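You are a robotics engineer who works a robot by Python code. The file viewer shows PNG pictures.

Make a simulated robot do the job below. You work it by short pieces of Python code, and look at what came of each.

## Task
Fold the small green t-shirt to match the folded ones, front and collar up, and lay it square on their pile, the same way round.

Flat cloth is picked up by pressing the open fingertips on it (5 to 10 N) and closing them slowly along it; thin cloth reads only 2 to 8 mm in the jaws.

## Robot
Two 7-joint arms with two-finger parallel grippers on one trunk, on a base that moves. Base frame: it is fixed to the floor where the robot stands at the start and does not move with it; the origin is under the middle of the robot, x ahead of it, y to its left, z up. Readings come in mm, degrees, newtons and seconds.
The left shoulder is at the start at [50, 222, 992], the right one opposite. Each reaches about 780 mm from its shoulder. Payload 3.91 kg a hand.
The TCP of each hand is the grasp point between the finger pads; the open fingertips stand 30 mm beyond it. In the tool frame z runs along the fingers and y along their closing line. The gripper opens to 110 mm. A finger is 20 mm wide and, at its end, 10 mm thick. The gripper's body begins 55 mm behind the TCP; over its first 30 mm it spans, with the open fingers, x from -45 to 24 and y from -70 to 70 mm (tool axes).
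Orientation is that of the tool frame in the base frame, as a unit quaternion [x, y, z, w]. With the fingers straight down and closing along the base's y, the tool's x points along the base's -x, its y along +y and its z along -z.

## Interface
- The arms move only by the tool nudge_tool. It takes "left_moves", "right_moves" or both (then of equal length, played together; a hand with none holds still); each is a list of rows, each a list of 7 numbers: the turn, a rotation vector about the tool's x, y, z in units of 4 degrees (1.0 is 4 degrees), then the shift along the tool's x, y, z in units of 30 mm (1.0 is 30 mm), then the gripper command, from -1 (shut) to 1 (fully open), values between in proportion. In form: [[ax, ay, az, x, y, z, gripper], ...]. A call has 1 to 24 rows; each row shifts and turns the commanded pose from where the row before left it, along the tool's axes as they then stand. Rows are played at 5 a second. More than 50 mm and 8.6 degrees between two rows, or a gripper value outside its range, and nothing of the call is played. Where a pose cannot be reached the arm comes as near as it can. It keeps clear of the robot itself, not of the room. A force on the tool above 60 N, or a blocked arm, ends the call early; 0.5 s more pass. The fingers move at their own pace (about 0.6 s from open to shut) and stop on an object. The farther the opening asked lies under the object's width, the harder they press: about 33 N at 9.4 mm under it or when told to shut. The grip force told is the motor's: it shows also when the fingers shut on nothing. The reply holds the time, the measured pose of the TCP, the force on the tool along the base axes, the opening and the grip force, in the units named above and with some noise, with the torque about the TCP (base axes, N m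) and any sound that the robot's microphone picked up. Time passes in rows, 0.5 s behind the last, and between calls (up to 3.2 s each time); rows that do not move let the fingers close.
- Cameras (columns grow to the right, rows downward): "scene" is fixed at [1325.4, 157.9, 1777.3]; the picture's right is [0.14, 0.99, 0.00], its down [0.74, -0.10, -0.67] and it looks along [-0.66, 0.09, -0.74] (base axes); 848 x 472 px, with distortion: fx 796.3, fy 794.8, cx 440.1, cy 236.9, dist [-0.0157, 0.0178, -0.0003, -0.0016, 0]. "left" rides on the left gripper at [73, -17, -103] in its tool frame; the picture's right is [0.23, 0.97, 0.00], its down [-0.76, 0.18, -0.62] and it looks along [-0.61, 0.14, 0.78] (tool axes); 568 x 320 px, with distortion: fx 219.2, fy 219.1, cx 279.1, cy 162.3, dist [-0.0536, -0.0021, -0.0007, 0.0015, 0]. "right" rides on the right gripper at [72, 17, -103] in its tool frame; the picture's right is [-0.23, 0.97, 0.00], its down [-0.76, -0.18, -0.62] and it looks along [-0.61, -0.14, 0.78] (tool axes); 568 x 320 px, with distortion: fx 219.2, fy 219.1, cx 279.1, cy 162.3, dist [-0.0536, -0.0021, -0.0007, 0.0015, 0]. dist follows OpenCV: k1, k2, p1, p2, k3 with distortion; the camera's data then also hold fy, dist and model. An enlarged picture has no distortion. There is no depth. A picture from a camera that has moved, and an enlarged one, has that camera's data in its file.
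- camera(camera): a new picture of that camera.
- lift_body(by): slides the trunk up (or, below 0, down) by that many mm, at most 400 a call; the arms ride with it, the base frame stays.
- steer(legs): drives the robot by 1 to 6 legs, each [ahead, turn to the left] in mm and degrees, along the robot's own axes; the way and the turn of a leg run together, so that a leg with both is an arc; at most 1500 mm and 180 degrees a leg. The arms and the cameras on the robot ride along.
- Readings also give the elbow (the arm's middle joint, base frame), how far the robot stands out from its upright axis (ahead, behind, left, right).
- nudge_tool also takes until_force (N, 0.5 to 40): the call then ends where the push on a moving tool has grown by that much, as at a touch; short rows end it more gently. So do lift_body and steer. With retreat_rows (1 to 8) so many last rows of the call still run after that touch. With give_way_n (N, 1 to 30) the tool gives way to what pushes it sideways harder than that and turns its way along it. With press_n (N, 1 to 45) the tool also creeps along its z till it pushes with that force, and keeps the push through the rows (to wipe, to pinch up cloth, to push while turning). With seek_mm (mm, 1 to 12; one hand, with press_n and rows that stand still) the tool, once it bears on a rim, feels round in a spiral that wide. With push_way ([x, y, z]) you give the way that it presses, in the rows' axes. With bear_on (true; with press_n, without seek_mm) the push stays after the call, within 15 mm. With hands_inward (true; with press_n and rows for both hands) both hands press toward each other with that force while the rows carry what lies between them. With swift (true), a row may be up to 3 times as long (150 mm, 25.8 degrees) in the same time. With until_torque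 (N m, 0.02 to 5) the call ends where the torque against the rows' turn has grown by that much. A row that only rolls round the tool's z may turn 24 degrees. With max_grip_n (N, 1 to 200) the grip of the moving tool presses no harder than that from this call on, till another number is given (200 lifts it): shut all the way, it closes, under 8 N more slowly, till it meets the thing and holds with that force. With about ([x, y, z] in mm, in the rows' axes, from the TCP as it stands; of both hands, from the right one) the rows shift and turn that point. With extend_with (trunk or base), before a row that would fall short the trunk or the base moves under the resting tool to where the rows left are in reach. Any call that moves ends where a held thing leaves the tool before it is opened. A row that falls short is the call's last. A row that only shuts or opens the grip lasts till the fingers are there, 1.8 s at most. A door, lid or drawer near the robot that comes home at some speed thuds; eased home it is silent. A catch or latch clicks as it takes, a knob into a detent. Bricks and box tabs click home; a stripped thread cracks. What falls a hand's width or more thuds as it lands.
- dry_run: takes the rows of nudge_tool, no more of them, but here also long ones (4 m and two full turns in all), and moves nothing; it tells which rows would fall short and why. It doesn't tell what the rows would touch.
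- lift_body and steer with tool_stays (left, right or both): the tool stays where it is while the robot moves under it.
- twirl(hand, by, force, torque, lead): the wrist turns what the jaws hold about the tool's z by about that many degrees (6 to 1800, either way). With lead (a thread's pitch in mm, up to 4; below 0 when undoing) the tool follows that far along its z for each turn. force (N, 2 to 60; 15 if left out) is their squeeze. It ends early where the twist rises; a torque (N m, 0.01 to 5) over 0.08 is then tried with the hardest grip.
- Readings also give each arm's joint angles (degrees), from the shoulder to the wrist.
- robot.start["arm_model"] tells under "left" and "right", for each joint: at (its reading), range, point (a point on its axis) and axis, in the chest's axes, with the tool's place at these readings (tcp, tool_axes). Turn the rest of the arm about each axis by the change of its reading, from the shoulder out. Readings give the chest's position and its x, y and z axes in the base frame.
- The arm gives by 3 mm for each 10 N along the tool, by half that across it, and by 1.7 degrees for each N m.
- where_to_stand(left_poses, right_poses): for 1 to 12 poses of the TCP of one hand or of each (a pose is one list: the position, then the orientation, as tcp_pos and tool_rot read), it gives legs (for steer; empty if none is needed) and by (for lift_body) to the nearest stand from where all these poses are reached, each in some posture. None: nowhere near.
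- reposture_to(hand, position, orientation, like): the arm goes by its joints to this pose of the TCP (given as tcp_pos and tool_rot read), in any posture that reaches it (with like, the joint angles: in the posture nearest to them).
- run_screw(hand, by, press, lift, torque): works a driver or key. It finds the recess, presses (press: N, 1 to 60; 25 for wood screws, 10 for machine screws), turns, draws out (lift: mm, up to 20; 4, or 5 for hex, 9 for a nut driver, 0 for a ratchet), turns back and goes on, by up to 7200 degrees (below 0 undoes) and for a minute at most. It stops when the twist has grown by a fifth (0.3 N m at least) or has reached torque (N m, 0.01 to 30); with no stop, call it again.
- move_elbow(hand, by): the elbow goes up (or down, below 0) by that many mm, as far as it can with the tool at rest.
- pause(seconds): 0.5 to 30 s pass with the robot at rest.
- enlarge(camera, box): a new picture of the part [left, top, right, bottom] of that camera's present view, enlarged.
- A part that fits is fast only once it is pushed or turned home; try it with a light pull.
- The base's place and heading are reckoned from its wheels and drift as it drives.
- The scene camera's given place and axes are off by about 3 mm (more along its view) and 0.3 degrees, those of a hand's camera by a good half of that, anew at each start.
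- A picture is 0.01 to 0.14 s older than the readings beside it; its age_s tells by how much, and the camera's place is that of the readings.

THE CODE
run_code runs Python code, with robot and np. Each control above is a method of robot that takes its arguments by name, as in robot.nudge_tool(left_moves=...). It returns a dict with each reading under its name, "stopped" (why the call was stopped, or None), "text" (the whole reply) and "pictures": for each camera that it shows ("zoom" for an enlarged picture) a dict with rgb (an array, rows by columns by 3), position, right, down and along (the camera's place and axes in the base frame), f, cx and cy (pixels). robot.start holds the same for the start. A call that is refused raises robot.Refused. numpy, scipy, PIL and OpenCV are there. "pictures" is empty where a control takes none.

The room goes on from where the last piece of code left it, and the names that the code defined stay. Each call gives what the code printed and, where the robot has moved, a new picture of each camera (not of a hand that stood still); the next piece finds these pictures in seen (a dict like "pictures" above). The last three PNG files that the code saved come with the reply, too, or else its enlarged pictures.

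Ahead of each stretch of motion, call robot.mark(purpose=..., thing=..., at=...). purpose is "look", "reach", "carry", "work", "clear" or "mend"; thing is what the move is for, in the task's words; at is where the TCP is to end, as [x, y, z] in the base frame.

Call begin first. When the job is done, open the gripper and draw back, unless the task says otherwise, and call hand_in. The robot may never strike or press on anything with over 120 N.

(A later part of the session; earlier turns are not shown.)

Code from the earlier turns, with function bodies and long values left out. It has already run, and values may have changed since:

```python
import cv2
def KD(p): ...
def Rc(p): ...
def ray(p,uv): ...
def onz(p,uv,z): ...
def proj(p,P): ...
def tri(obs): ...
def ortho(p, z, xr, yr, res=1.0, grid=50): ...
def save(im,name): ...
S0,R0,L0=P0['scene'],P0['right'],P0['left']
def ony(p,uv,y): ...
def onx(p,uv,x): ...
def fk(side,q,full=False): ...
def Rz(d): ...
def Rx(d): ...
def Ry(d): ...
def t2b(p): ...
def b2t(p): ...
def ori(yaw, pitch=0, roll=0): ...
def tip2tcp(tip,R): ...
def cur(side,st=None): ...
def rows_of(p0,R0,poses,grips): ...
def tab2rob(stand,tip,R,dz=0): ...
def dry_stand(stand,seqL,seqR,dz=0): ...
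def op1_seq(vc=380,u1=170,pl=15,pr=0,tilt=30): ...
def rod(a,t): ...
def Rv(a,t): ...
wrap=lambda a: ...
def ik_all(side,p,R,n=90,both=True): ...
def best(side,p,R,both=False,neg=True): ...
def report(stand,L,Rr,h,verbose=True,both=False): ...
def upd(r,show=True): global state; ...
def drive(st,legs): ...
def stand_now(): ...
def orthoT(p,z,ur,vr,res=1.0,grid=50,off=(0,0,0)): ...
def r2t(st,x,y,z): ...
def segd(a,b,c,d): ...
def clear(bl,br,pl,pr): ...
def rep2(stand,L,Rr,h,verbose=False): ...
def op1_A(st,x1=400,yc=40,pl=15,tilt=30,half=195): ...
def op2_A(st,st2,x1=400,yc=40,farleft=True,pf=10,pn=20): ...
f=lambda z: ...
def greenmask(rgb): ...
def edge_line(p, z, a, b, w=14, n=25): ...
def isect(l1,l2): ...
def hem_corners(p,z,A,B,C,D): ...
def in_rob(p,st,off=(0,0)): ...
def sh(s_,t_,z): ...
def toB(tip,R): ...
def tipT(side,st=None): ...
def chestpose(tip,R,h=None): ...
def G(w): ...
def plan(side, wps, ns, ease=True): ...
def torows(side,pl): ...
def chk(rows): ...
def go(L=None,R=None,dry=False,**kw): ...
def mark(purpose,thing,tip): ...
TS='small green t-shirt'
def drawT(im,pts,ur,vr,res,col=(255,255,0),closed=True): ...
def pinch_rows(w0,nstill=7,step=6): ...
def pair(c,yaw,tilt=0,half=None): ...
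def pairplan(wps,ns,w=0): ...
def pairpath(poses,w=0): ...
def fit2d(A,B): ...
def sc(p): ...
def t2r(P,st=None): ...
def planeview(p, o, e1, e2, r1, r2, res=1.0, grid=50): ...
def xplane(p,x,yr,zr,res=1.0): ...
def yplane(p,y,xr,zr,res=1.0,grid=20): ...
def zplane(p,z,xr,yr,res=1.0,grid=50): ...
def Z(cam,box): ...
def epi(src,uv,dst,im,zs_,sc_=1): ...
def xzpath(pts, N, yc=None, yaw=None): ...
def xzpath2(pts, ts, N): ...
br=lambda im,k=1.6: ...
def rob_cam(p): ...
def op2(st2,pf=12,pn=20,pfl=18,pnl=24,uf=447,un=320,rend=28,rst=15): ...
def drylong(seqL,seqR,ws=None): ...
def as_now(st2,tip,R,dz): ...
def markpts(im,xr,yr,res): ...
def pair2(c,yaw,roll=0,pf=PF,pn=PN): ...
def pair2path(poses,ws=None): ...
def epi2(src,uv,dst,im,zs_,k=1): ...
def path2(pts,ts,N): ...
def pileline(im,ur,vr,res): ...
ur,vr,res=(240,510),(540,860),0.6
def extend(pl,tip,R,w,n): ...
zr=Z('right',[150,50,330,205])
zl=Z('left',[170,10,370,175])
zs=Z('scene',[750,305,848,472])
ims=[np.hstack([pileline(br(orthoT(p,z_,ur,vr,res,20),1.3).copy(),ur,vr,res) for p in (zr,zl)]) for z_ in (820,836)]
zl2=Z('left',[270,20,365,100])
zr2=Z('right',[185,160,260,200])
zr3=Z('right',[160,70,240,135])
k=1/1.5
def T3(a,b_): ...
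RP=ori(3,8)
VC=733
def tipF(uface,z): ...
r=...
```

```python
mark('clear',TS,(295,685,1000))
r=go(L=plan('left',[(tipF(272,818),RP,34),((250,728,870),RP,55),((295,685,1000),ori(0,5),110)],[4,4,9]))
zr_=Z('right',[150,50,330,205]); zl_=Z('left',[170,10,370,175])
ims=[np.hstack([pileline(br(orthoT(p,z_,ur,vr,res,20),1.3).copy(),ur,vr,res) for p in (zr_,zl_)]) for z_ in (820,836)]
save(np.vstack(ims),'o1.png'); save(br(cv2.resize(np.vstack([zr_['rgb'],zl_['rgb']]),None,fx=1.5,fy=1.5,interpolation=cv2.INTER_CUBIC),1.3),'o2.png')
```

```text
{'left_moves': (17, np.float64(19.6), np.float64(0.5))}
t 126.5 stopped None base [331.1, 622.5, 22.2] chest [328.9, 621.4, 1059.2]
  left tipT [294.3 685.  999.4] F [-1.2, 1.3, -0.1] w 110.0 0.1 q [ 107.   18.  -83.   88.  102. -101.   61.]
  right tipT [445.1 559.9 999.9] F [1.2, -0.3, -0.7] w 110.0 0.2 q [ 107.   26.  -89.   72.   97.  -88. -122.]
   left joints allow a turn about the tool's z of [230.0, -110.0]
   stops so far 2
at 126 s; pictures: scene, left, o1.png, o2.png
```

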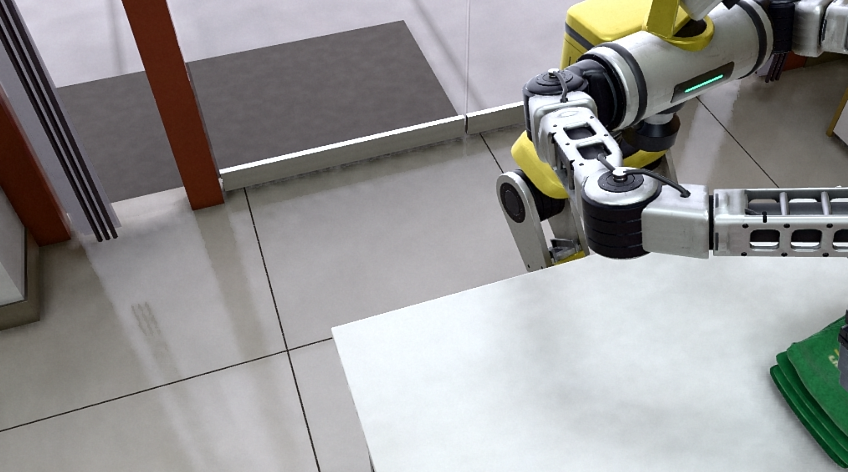

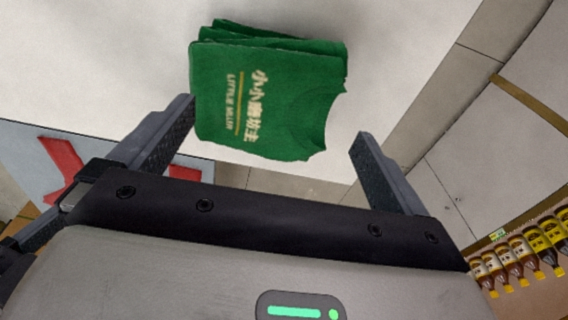

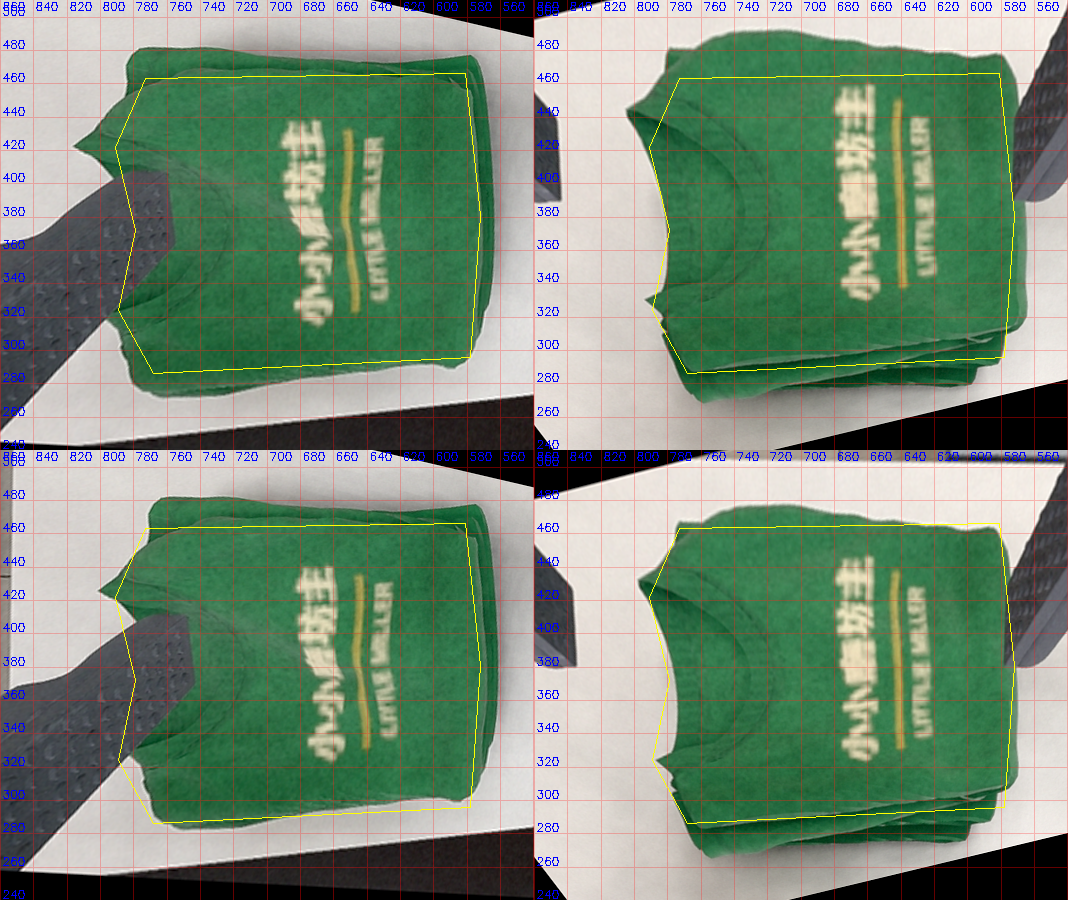

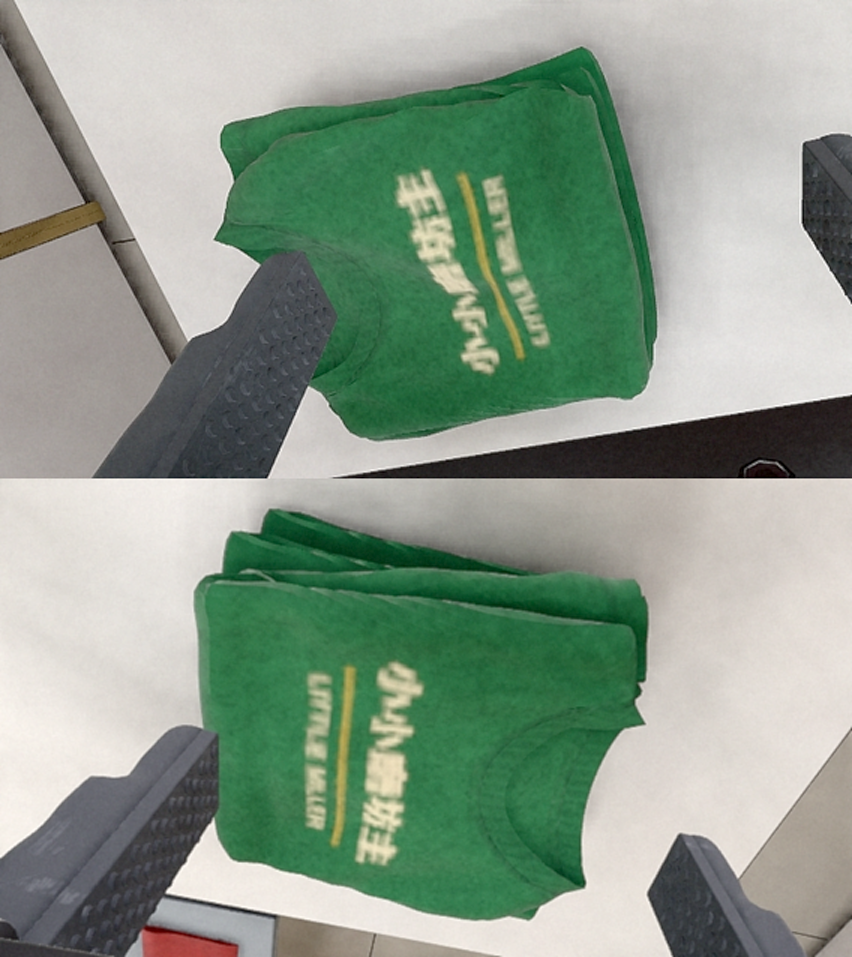

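```python
VF=743
def tipG(uface,z): return (uface+10,VF,z)
A=plan('left',[((440,728,935),ori(1,12),50),(tipG(492,865),ori(1,17),35),(tipG(491,809),ori(1,16),35)],[8,5,5])
seq=[x[:2] for x in A[2::3]]+[(tipG(470,810),ori(1,11)),(tipG(464,818),ori(1,9)),(tipG(451,820),ori(1,7)),(tipG(478,822),ori(1,13)),(tipG(480,880),ori(1,14))]
d=robot.dry_run(left_moves=rows_of(*cur('left'),[toB(*x) for x in seq],[G(35)]*len(seq))); print(d['text'])
if 'every row' in d['text']:
    mark('work',TS,tipG(451,820))
    r=go(L=A)
    za=Z('right',[120,20,340,205]); zb=Z('left',[150,20,420,172])
    print(b2t(cur('left')[0]))
```

```text
every row is in reach
{'left_moves': (18, np.float64(22.5), np.float64(1.0))}
t 130.5 stopped None base [331.1, 622.5, 22.2] chest [328.9, 621.4, 1058.3]
  left tipT [501.  742.7 809.6] F [0.1, -0.9, 1.0] w 35.1 0.0 q [ 87.  -1. -92.  31.  84. -71.  24.]
  right tipT [445.1 559.9 999.9] F [0.6, -1.1, -0.9] w 110.0 0.0 q [ 107.   26.  -89.   71.   97.  -89. -122.]
   left joints allow a turn about the tool's z of [190.0, -150.0]
   stops so far 2
[492.6 742.6 838.4]
at 130 s; pictures: scene, left, 162_zoom.png, 163_zoom.png
```

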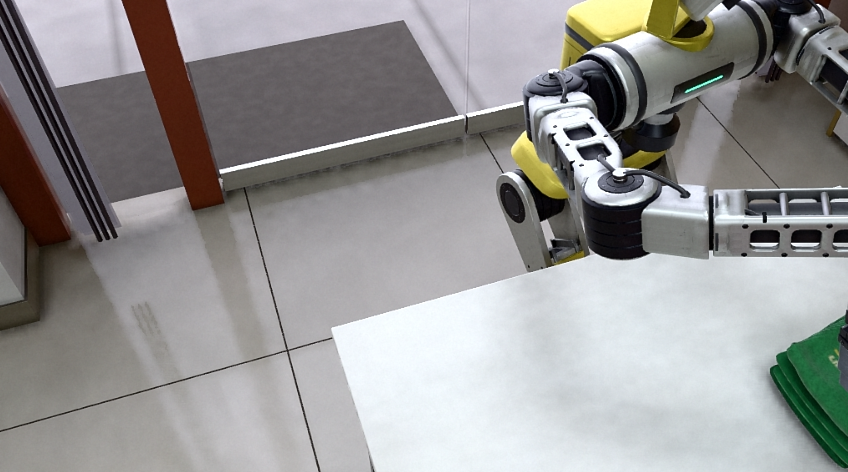

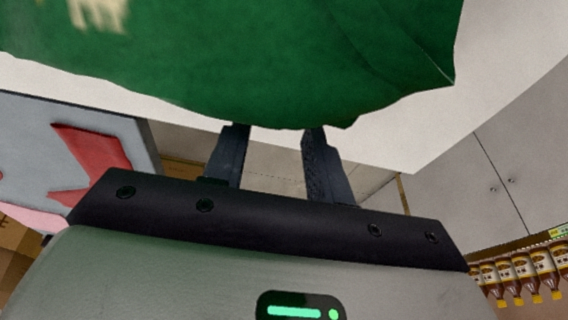

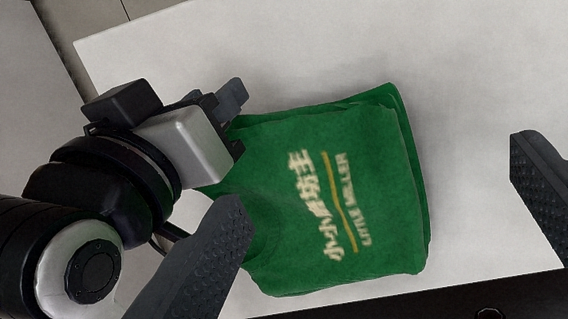

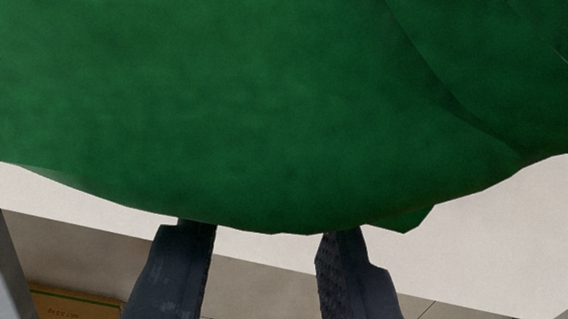

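```python
r=go(L=plan('left',[(tipG(470,810),ori(1,11),35),(tipG(464,818),ori(1,9),35),(tipG(451,820),ori(1,7),35)],[6,3,4]),until_force=6)
if r is not None:
    za=Z('right',[120,20,340,205])
    mark('clear',TS,(280,700,1000))
    r=go(L=plan('left',[(tipG(478,822),ori(1,13),38),(tipG(478,875),ori(1,14),50),((420,728,950),ori(1,11),75),((280,700,1000),ori(0,5),110)],[4,4,5,8]))
    zr_=Z('right',[150,50,330,205]); zl_=Z('left',[160,10,360,185])
    ims=[np.hstack([pileline(br(orthoT(p,z_,ur,vr,res,20),1.3).copy(),ur,vr,res) for p in (zr_,zl_)]) for z_ in (820,836)]
    save(np.vstack(ims),'o1.png'); save(br(cv2.resize(np.vstack([zr_['rgb'],zl_['rgb']]),None,fx=1.5,fy=1.5,interpolation=cv2.INTER_CUBIC),1.3),'o2.png')
```

```text
{'left_moves': (13, np.float64(4.0), np.float64(0.9))}
t 133.4 stopped None base [331.1, 622.5, 22.2] chest [328.9, 621.3, 1058.3]
  left tipT [461.5 742.4 820.1] F [0.8, 0.3, 1.1] w 35.1 0.0 q [ 88.   1. -91.  36.  86. -82.  25.]
  right tipT [445.1 559.8 999.9] F [1.1, 0.6, 1.4] w 110.0 0.1 q [ 107.   26.  -89.   71.   97.  -89. -122.]
   left joints allow a turn about the tool's z of [190.0, -140.0]
   stops so far 2
{'left_moves': (21, np.float64(23.5), np.float64(1.5))}
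t 138.2 stopped None base [331.1, 622.5, 22.2] chest [329.0, 621.4, 1058.9]
  left tipT [ 280.7  701.5 1000.7] F [-1.2, 1.5, 0.0] w 110.0 0.0 q [ 107.   22.  -82.   92.  103. -101.   62.]
  right tipT [445.1 559.8 999.9] F [1.8, 0.6, 1.6] w 110.0 0.2 q [ 107.   26.  -89.   71.   97.  -88. -122.]
   left joints allow a turn about the tool's z of [230.0, -110.0]
   stops so far 2
at 138 s; pictures: scene, left, o1.png, o2.png
```

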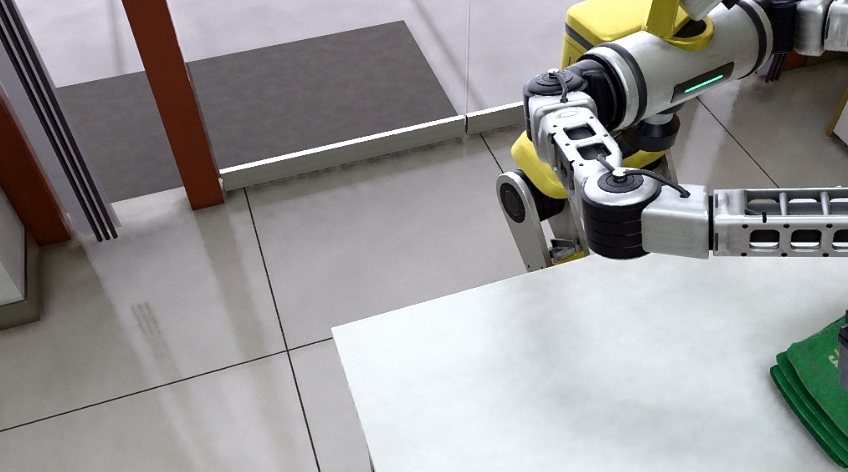

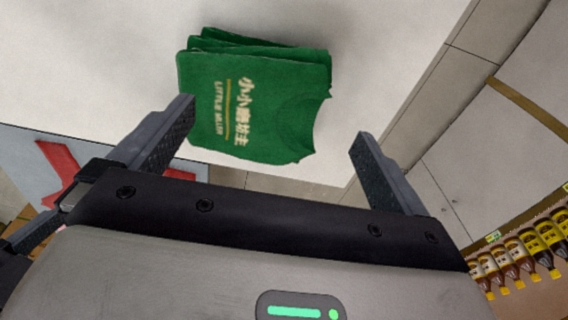

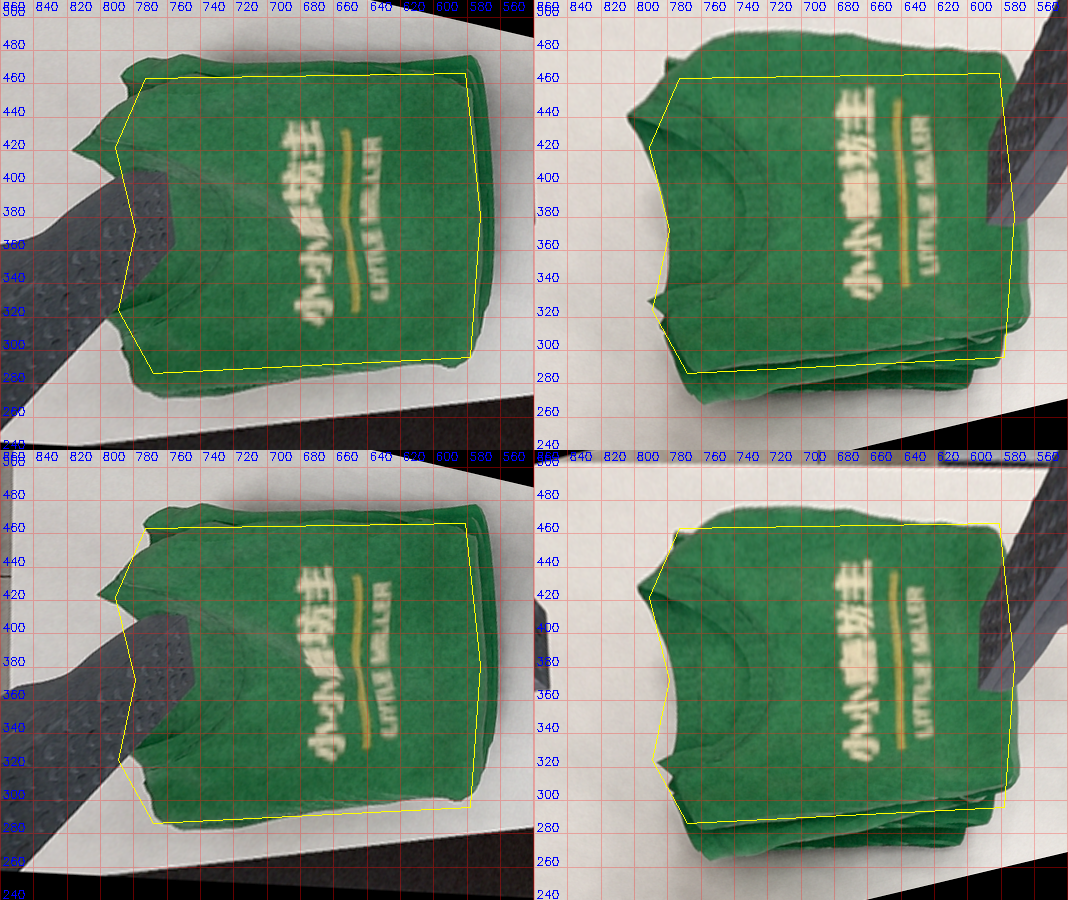

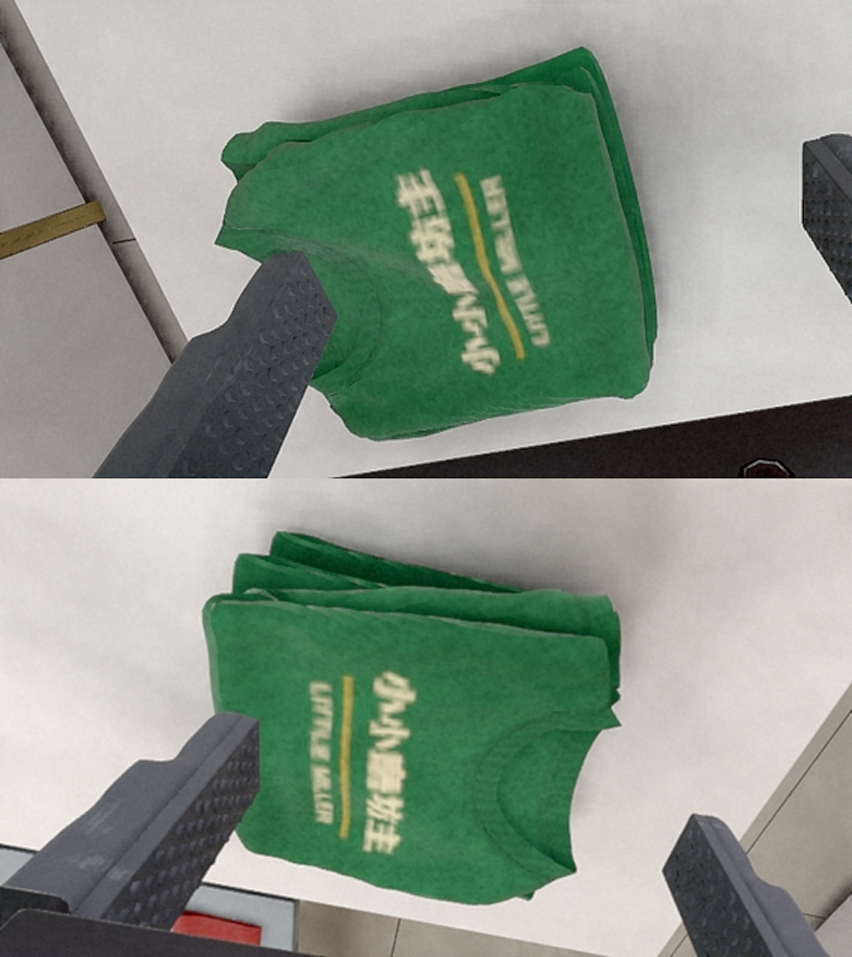

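```python
mark('clear',TS,(180,740,1020))
r=go(L=plan('left',[((180,740,1020),ori(0,10),110)],[9]),R=plan('right',[((290,490,1030),Rx(8)@ori(180,-8),110)],[9]))
Sx=robot.camera(camera='scene')['pictures']['scene']; zl_=Z('left',[150,50,350,200])
crop=lambda p: cv2.resize(p['rgb'][300:472,740:848],None,fx=4,fy=4,interpolation=cv2.INTER_CUBIC)
save(np.hstack([crop(S0),crop(Sx)]),'o1.png'); save(br(cv2.resize(zl_['rgb'],None,fx=1.5,fy=1.5,interpolation=cv2.INTER_CUBIC),1.3),'o2.png')
```

```text
{'left_moves': (9, np.float64(15.8), np.float64(0.7)), 'right_moves': (9, np.float64(24.1), np.float64(0.6))}
t 140.4 stopped None base [331.1, 622.5, 22.2] chest [328.9, 621.4, 1058.4]
  left tipT [ 180.3  740.7 1020.2] F [0.1, 1.2, 0.7] w 110.0 0.0 q [ 112.   38.  -76.  119.  110. -101.   73.]
  right tipT [ 289.9  490.3 1030.8] F [1.0, 0.0, -0.8] w 110.0 0.1 q [ 114.   47.  -82.  109.  109.  -98. -103.]
   left joints allow a turn about the tool's z of [250.0, -100.0]
   right joints allow a turn about the tool's z of [300.0, -70.0]
   stops so far 2
at 140 s; pictures: scene, right, left, o1.png, o2.png
```

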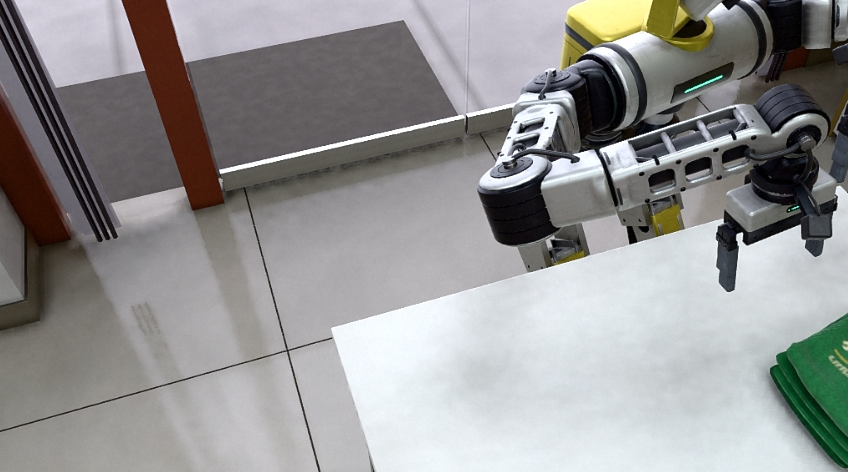

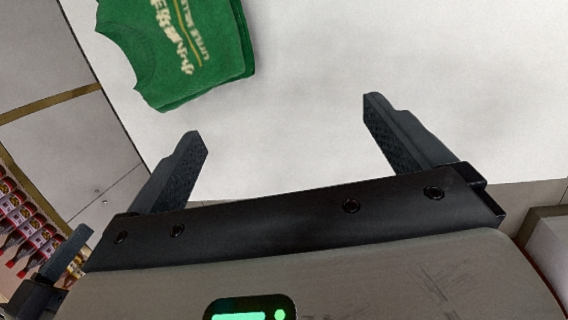

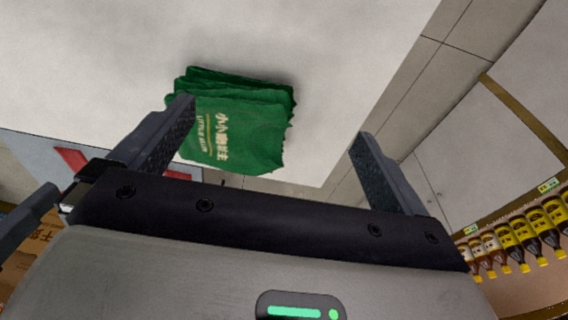

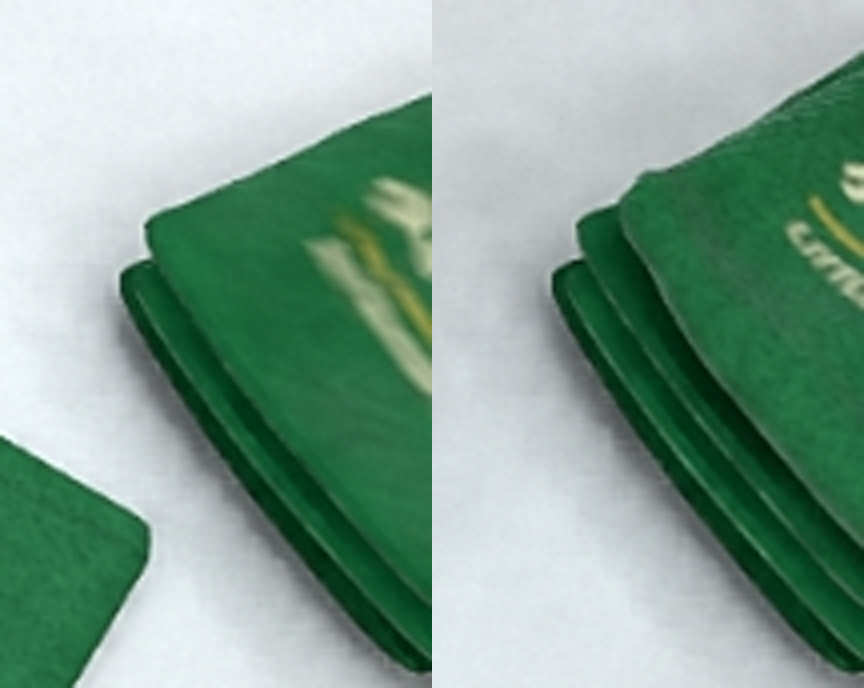

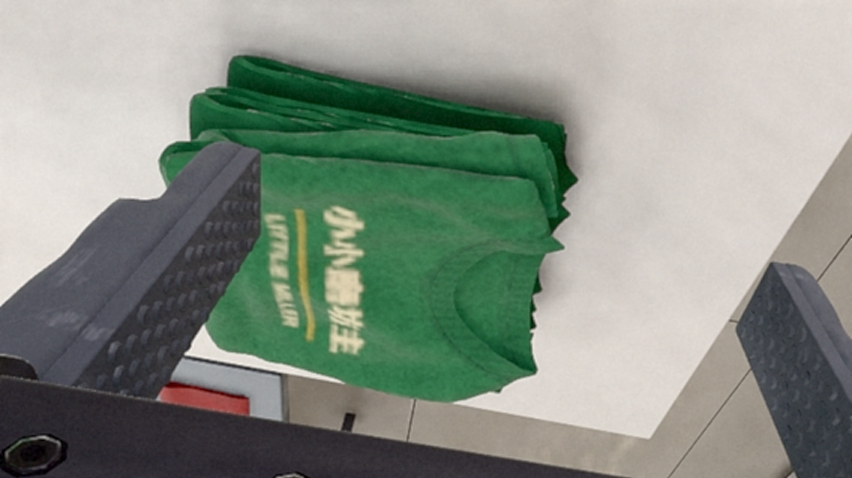

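Request:
hand_in()

```text
Handed in.
```

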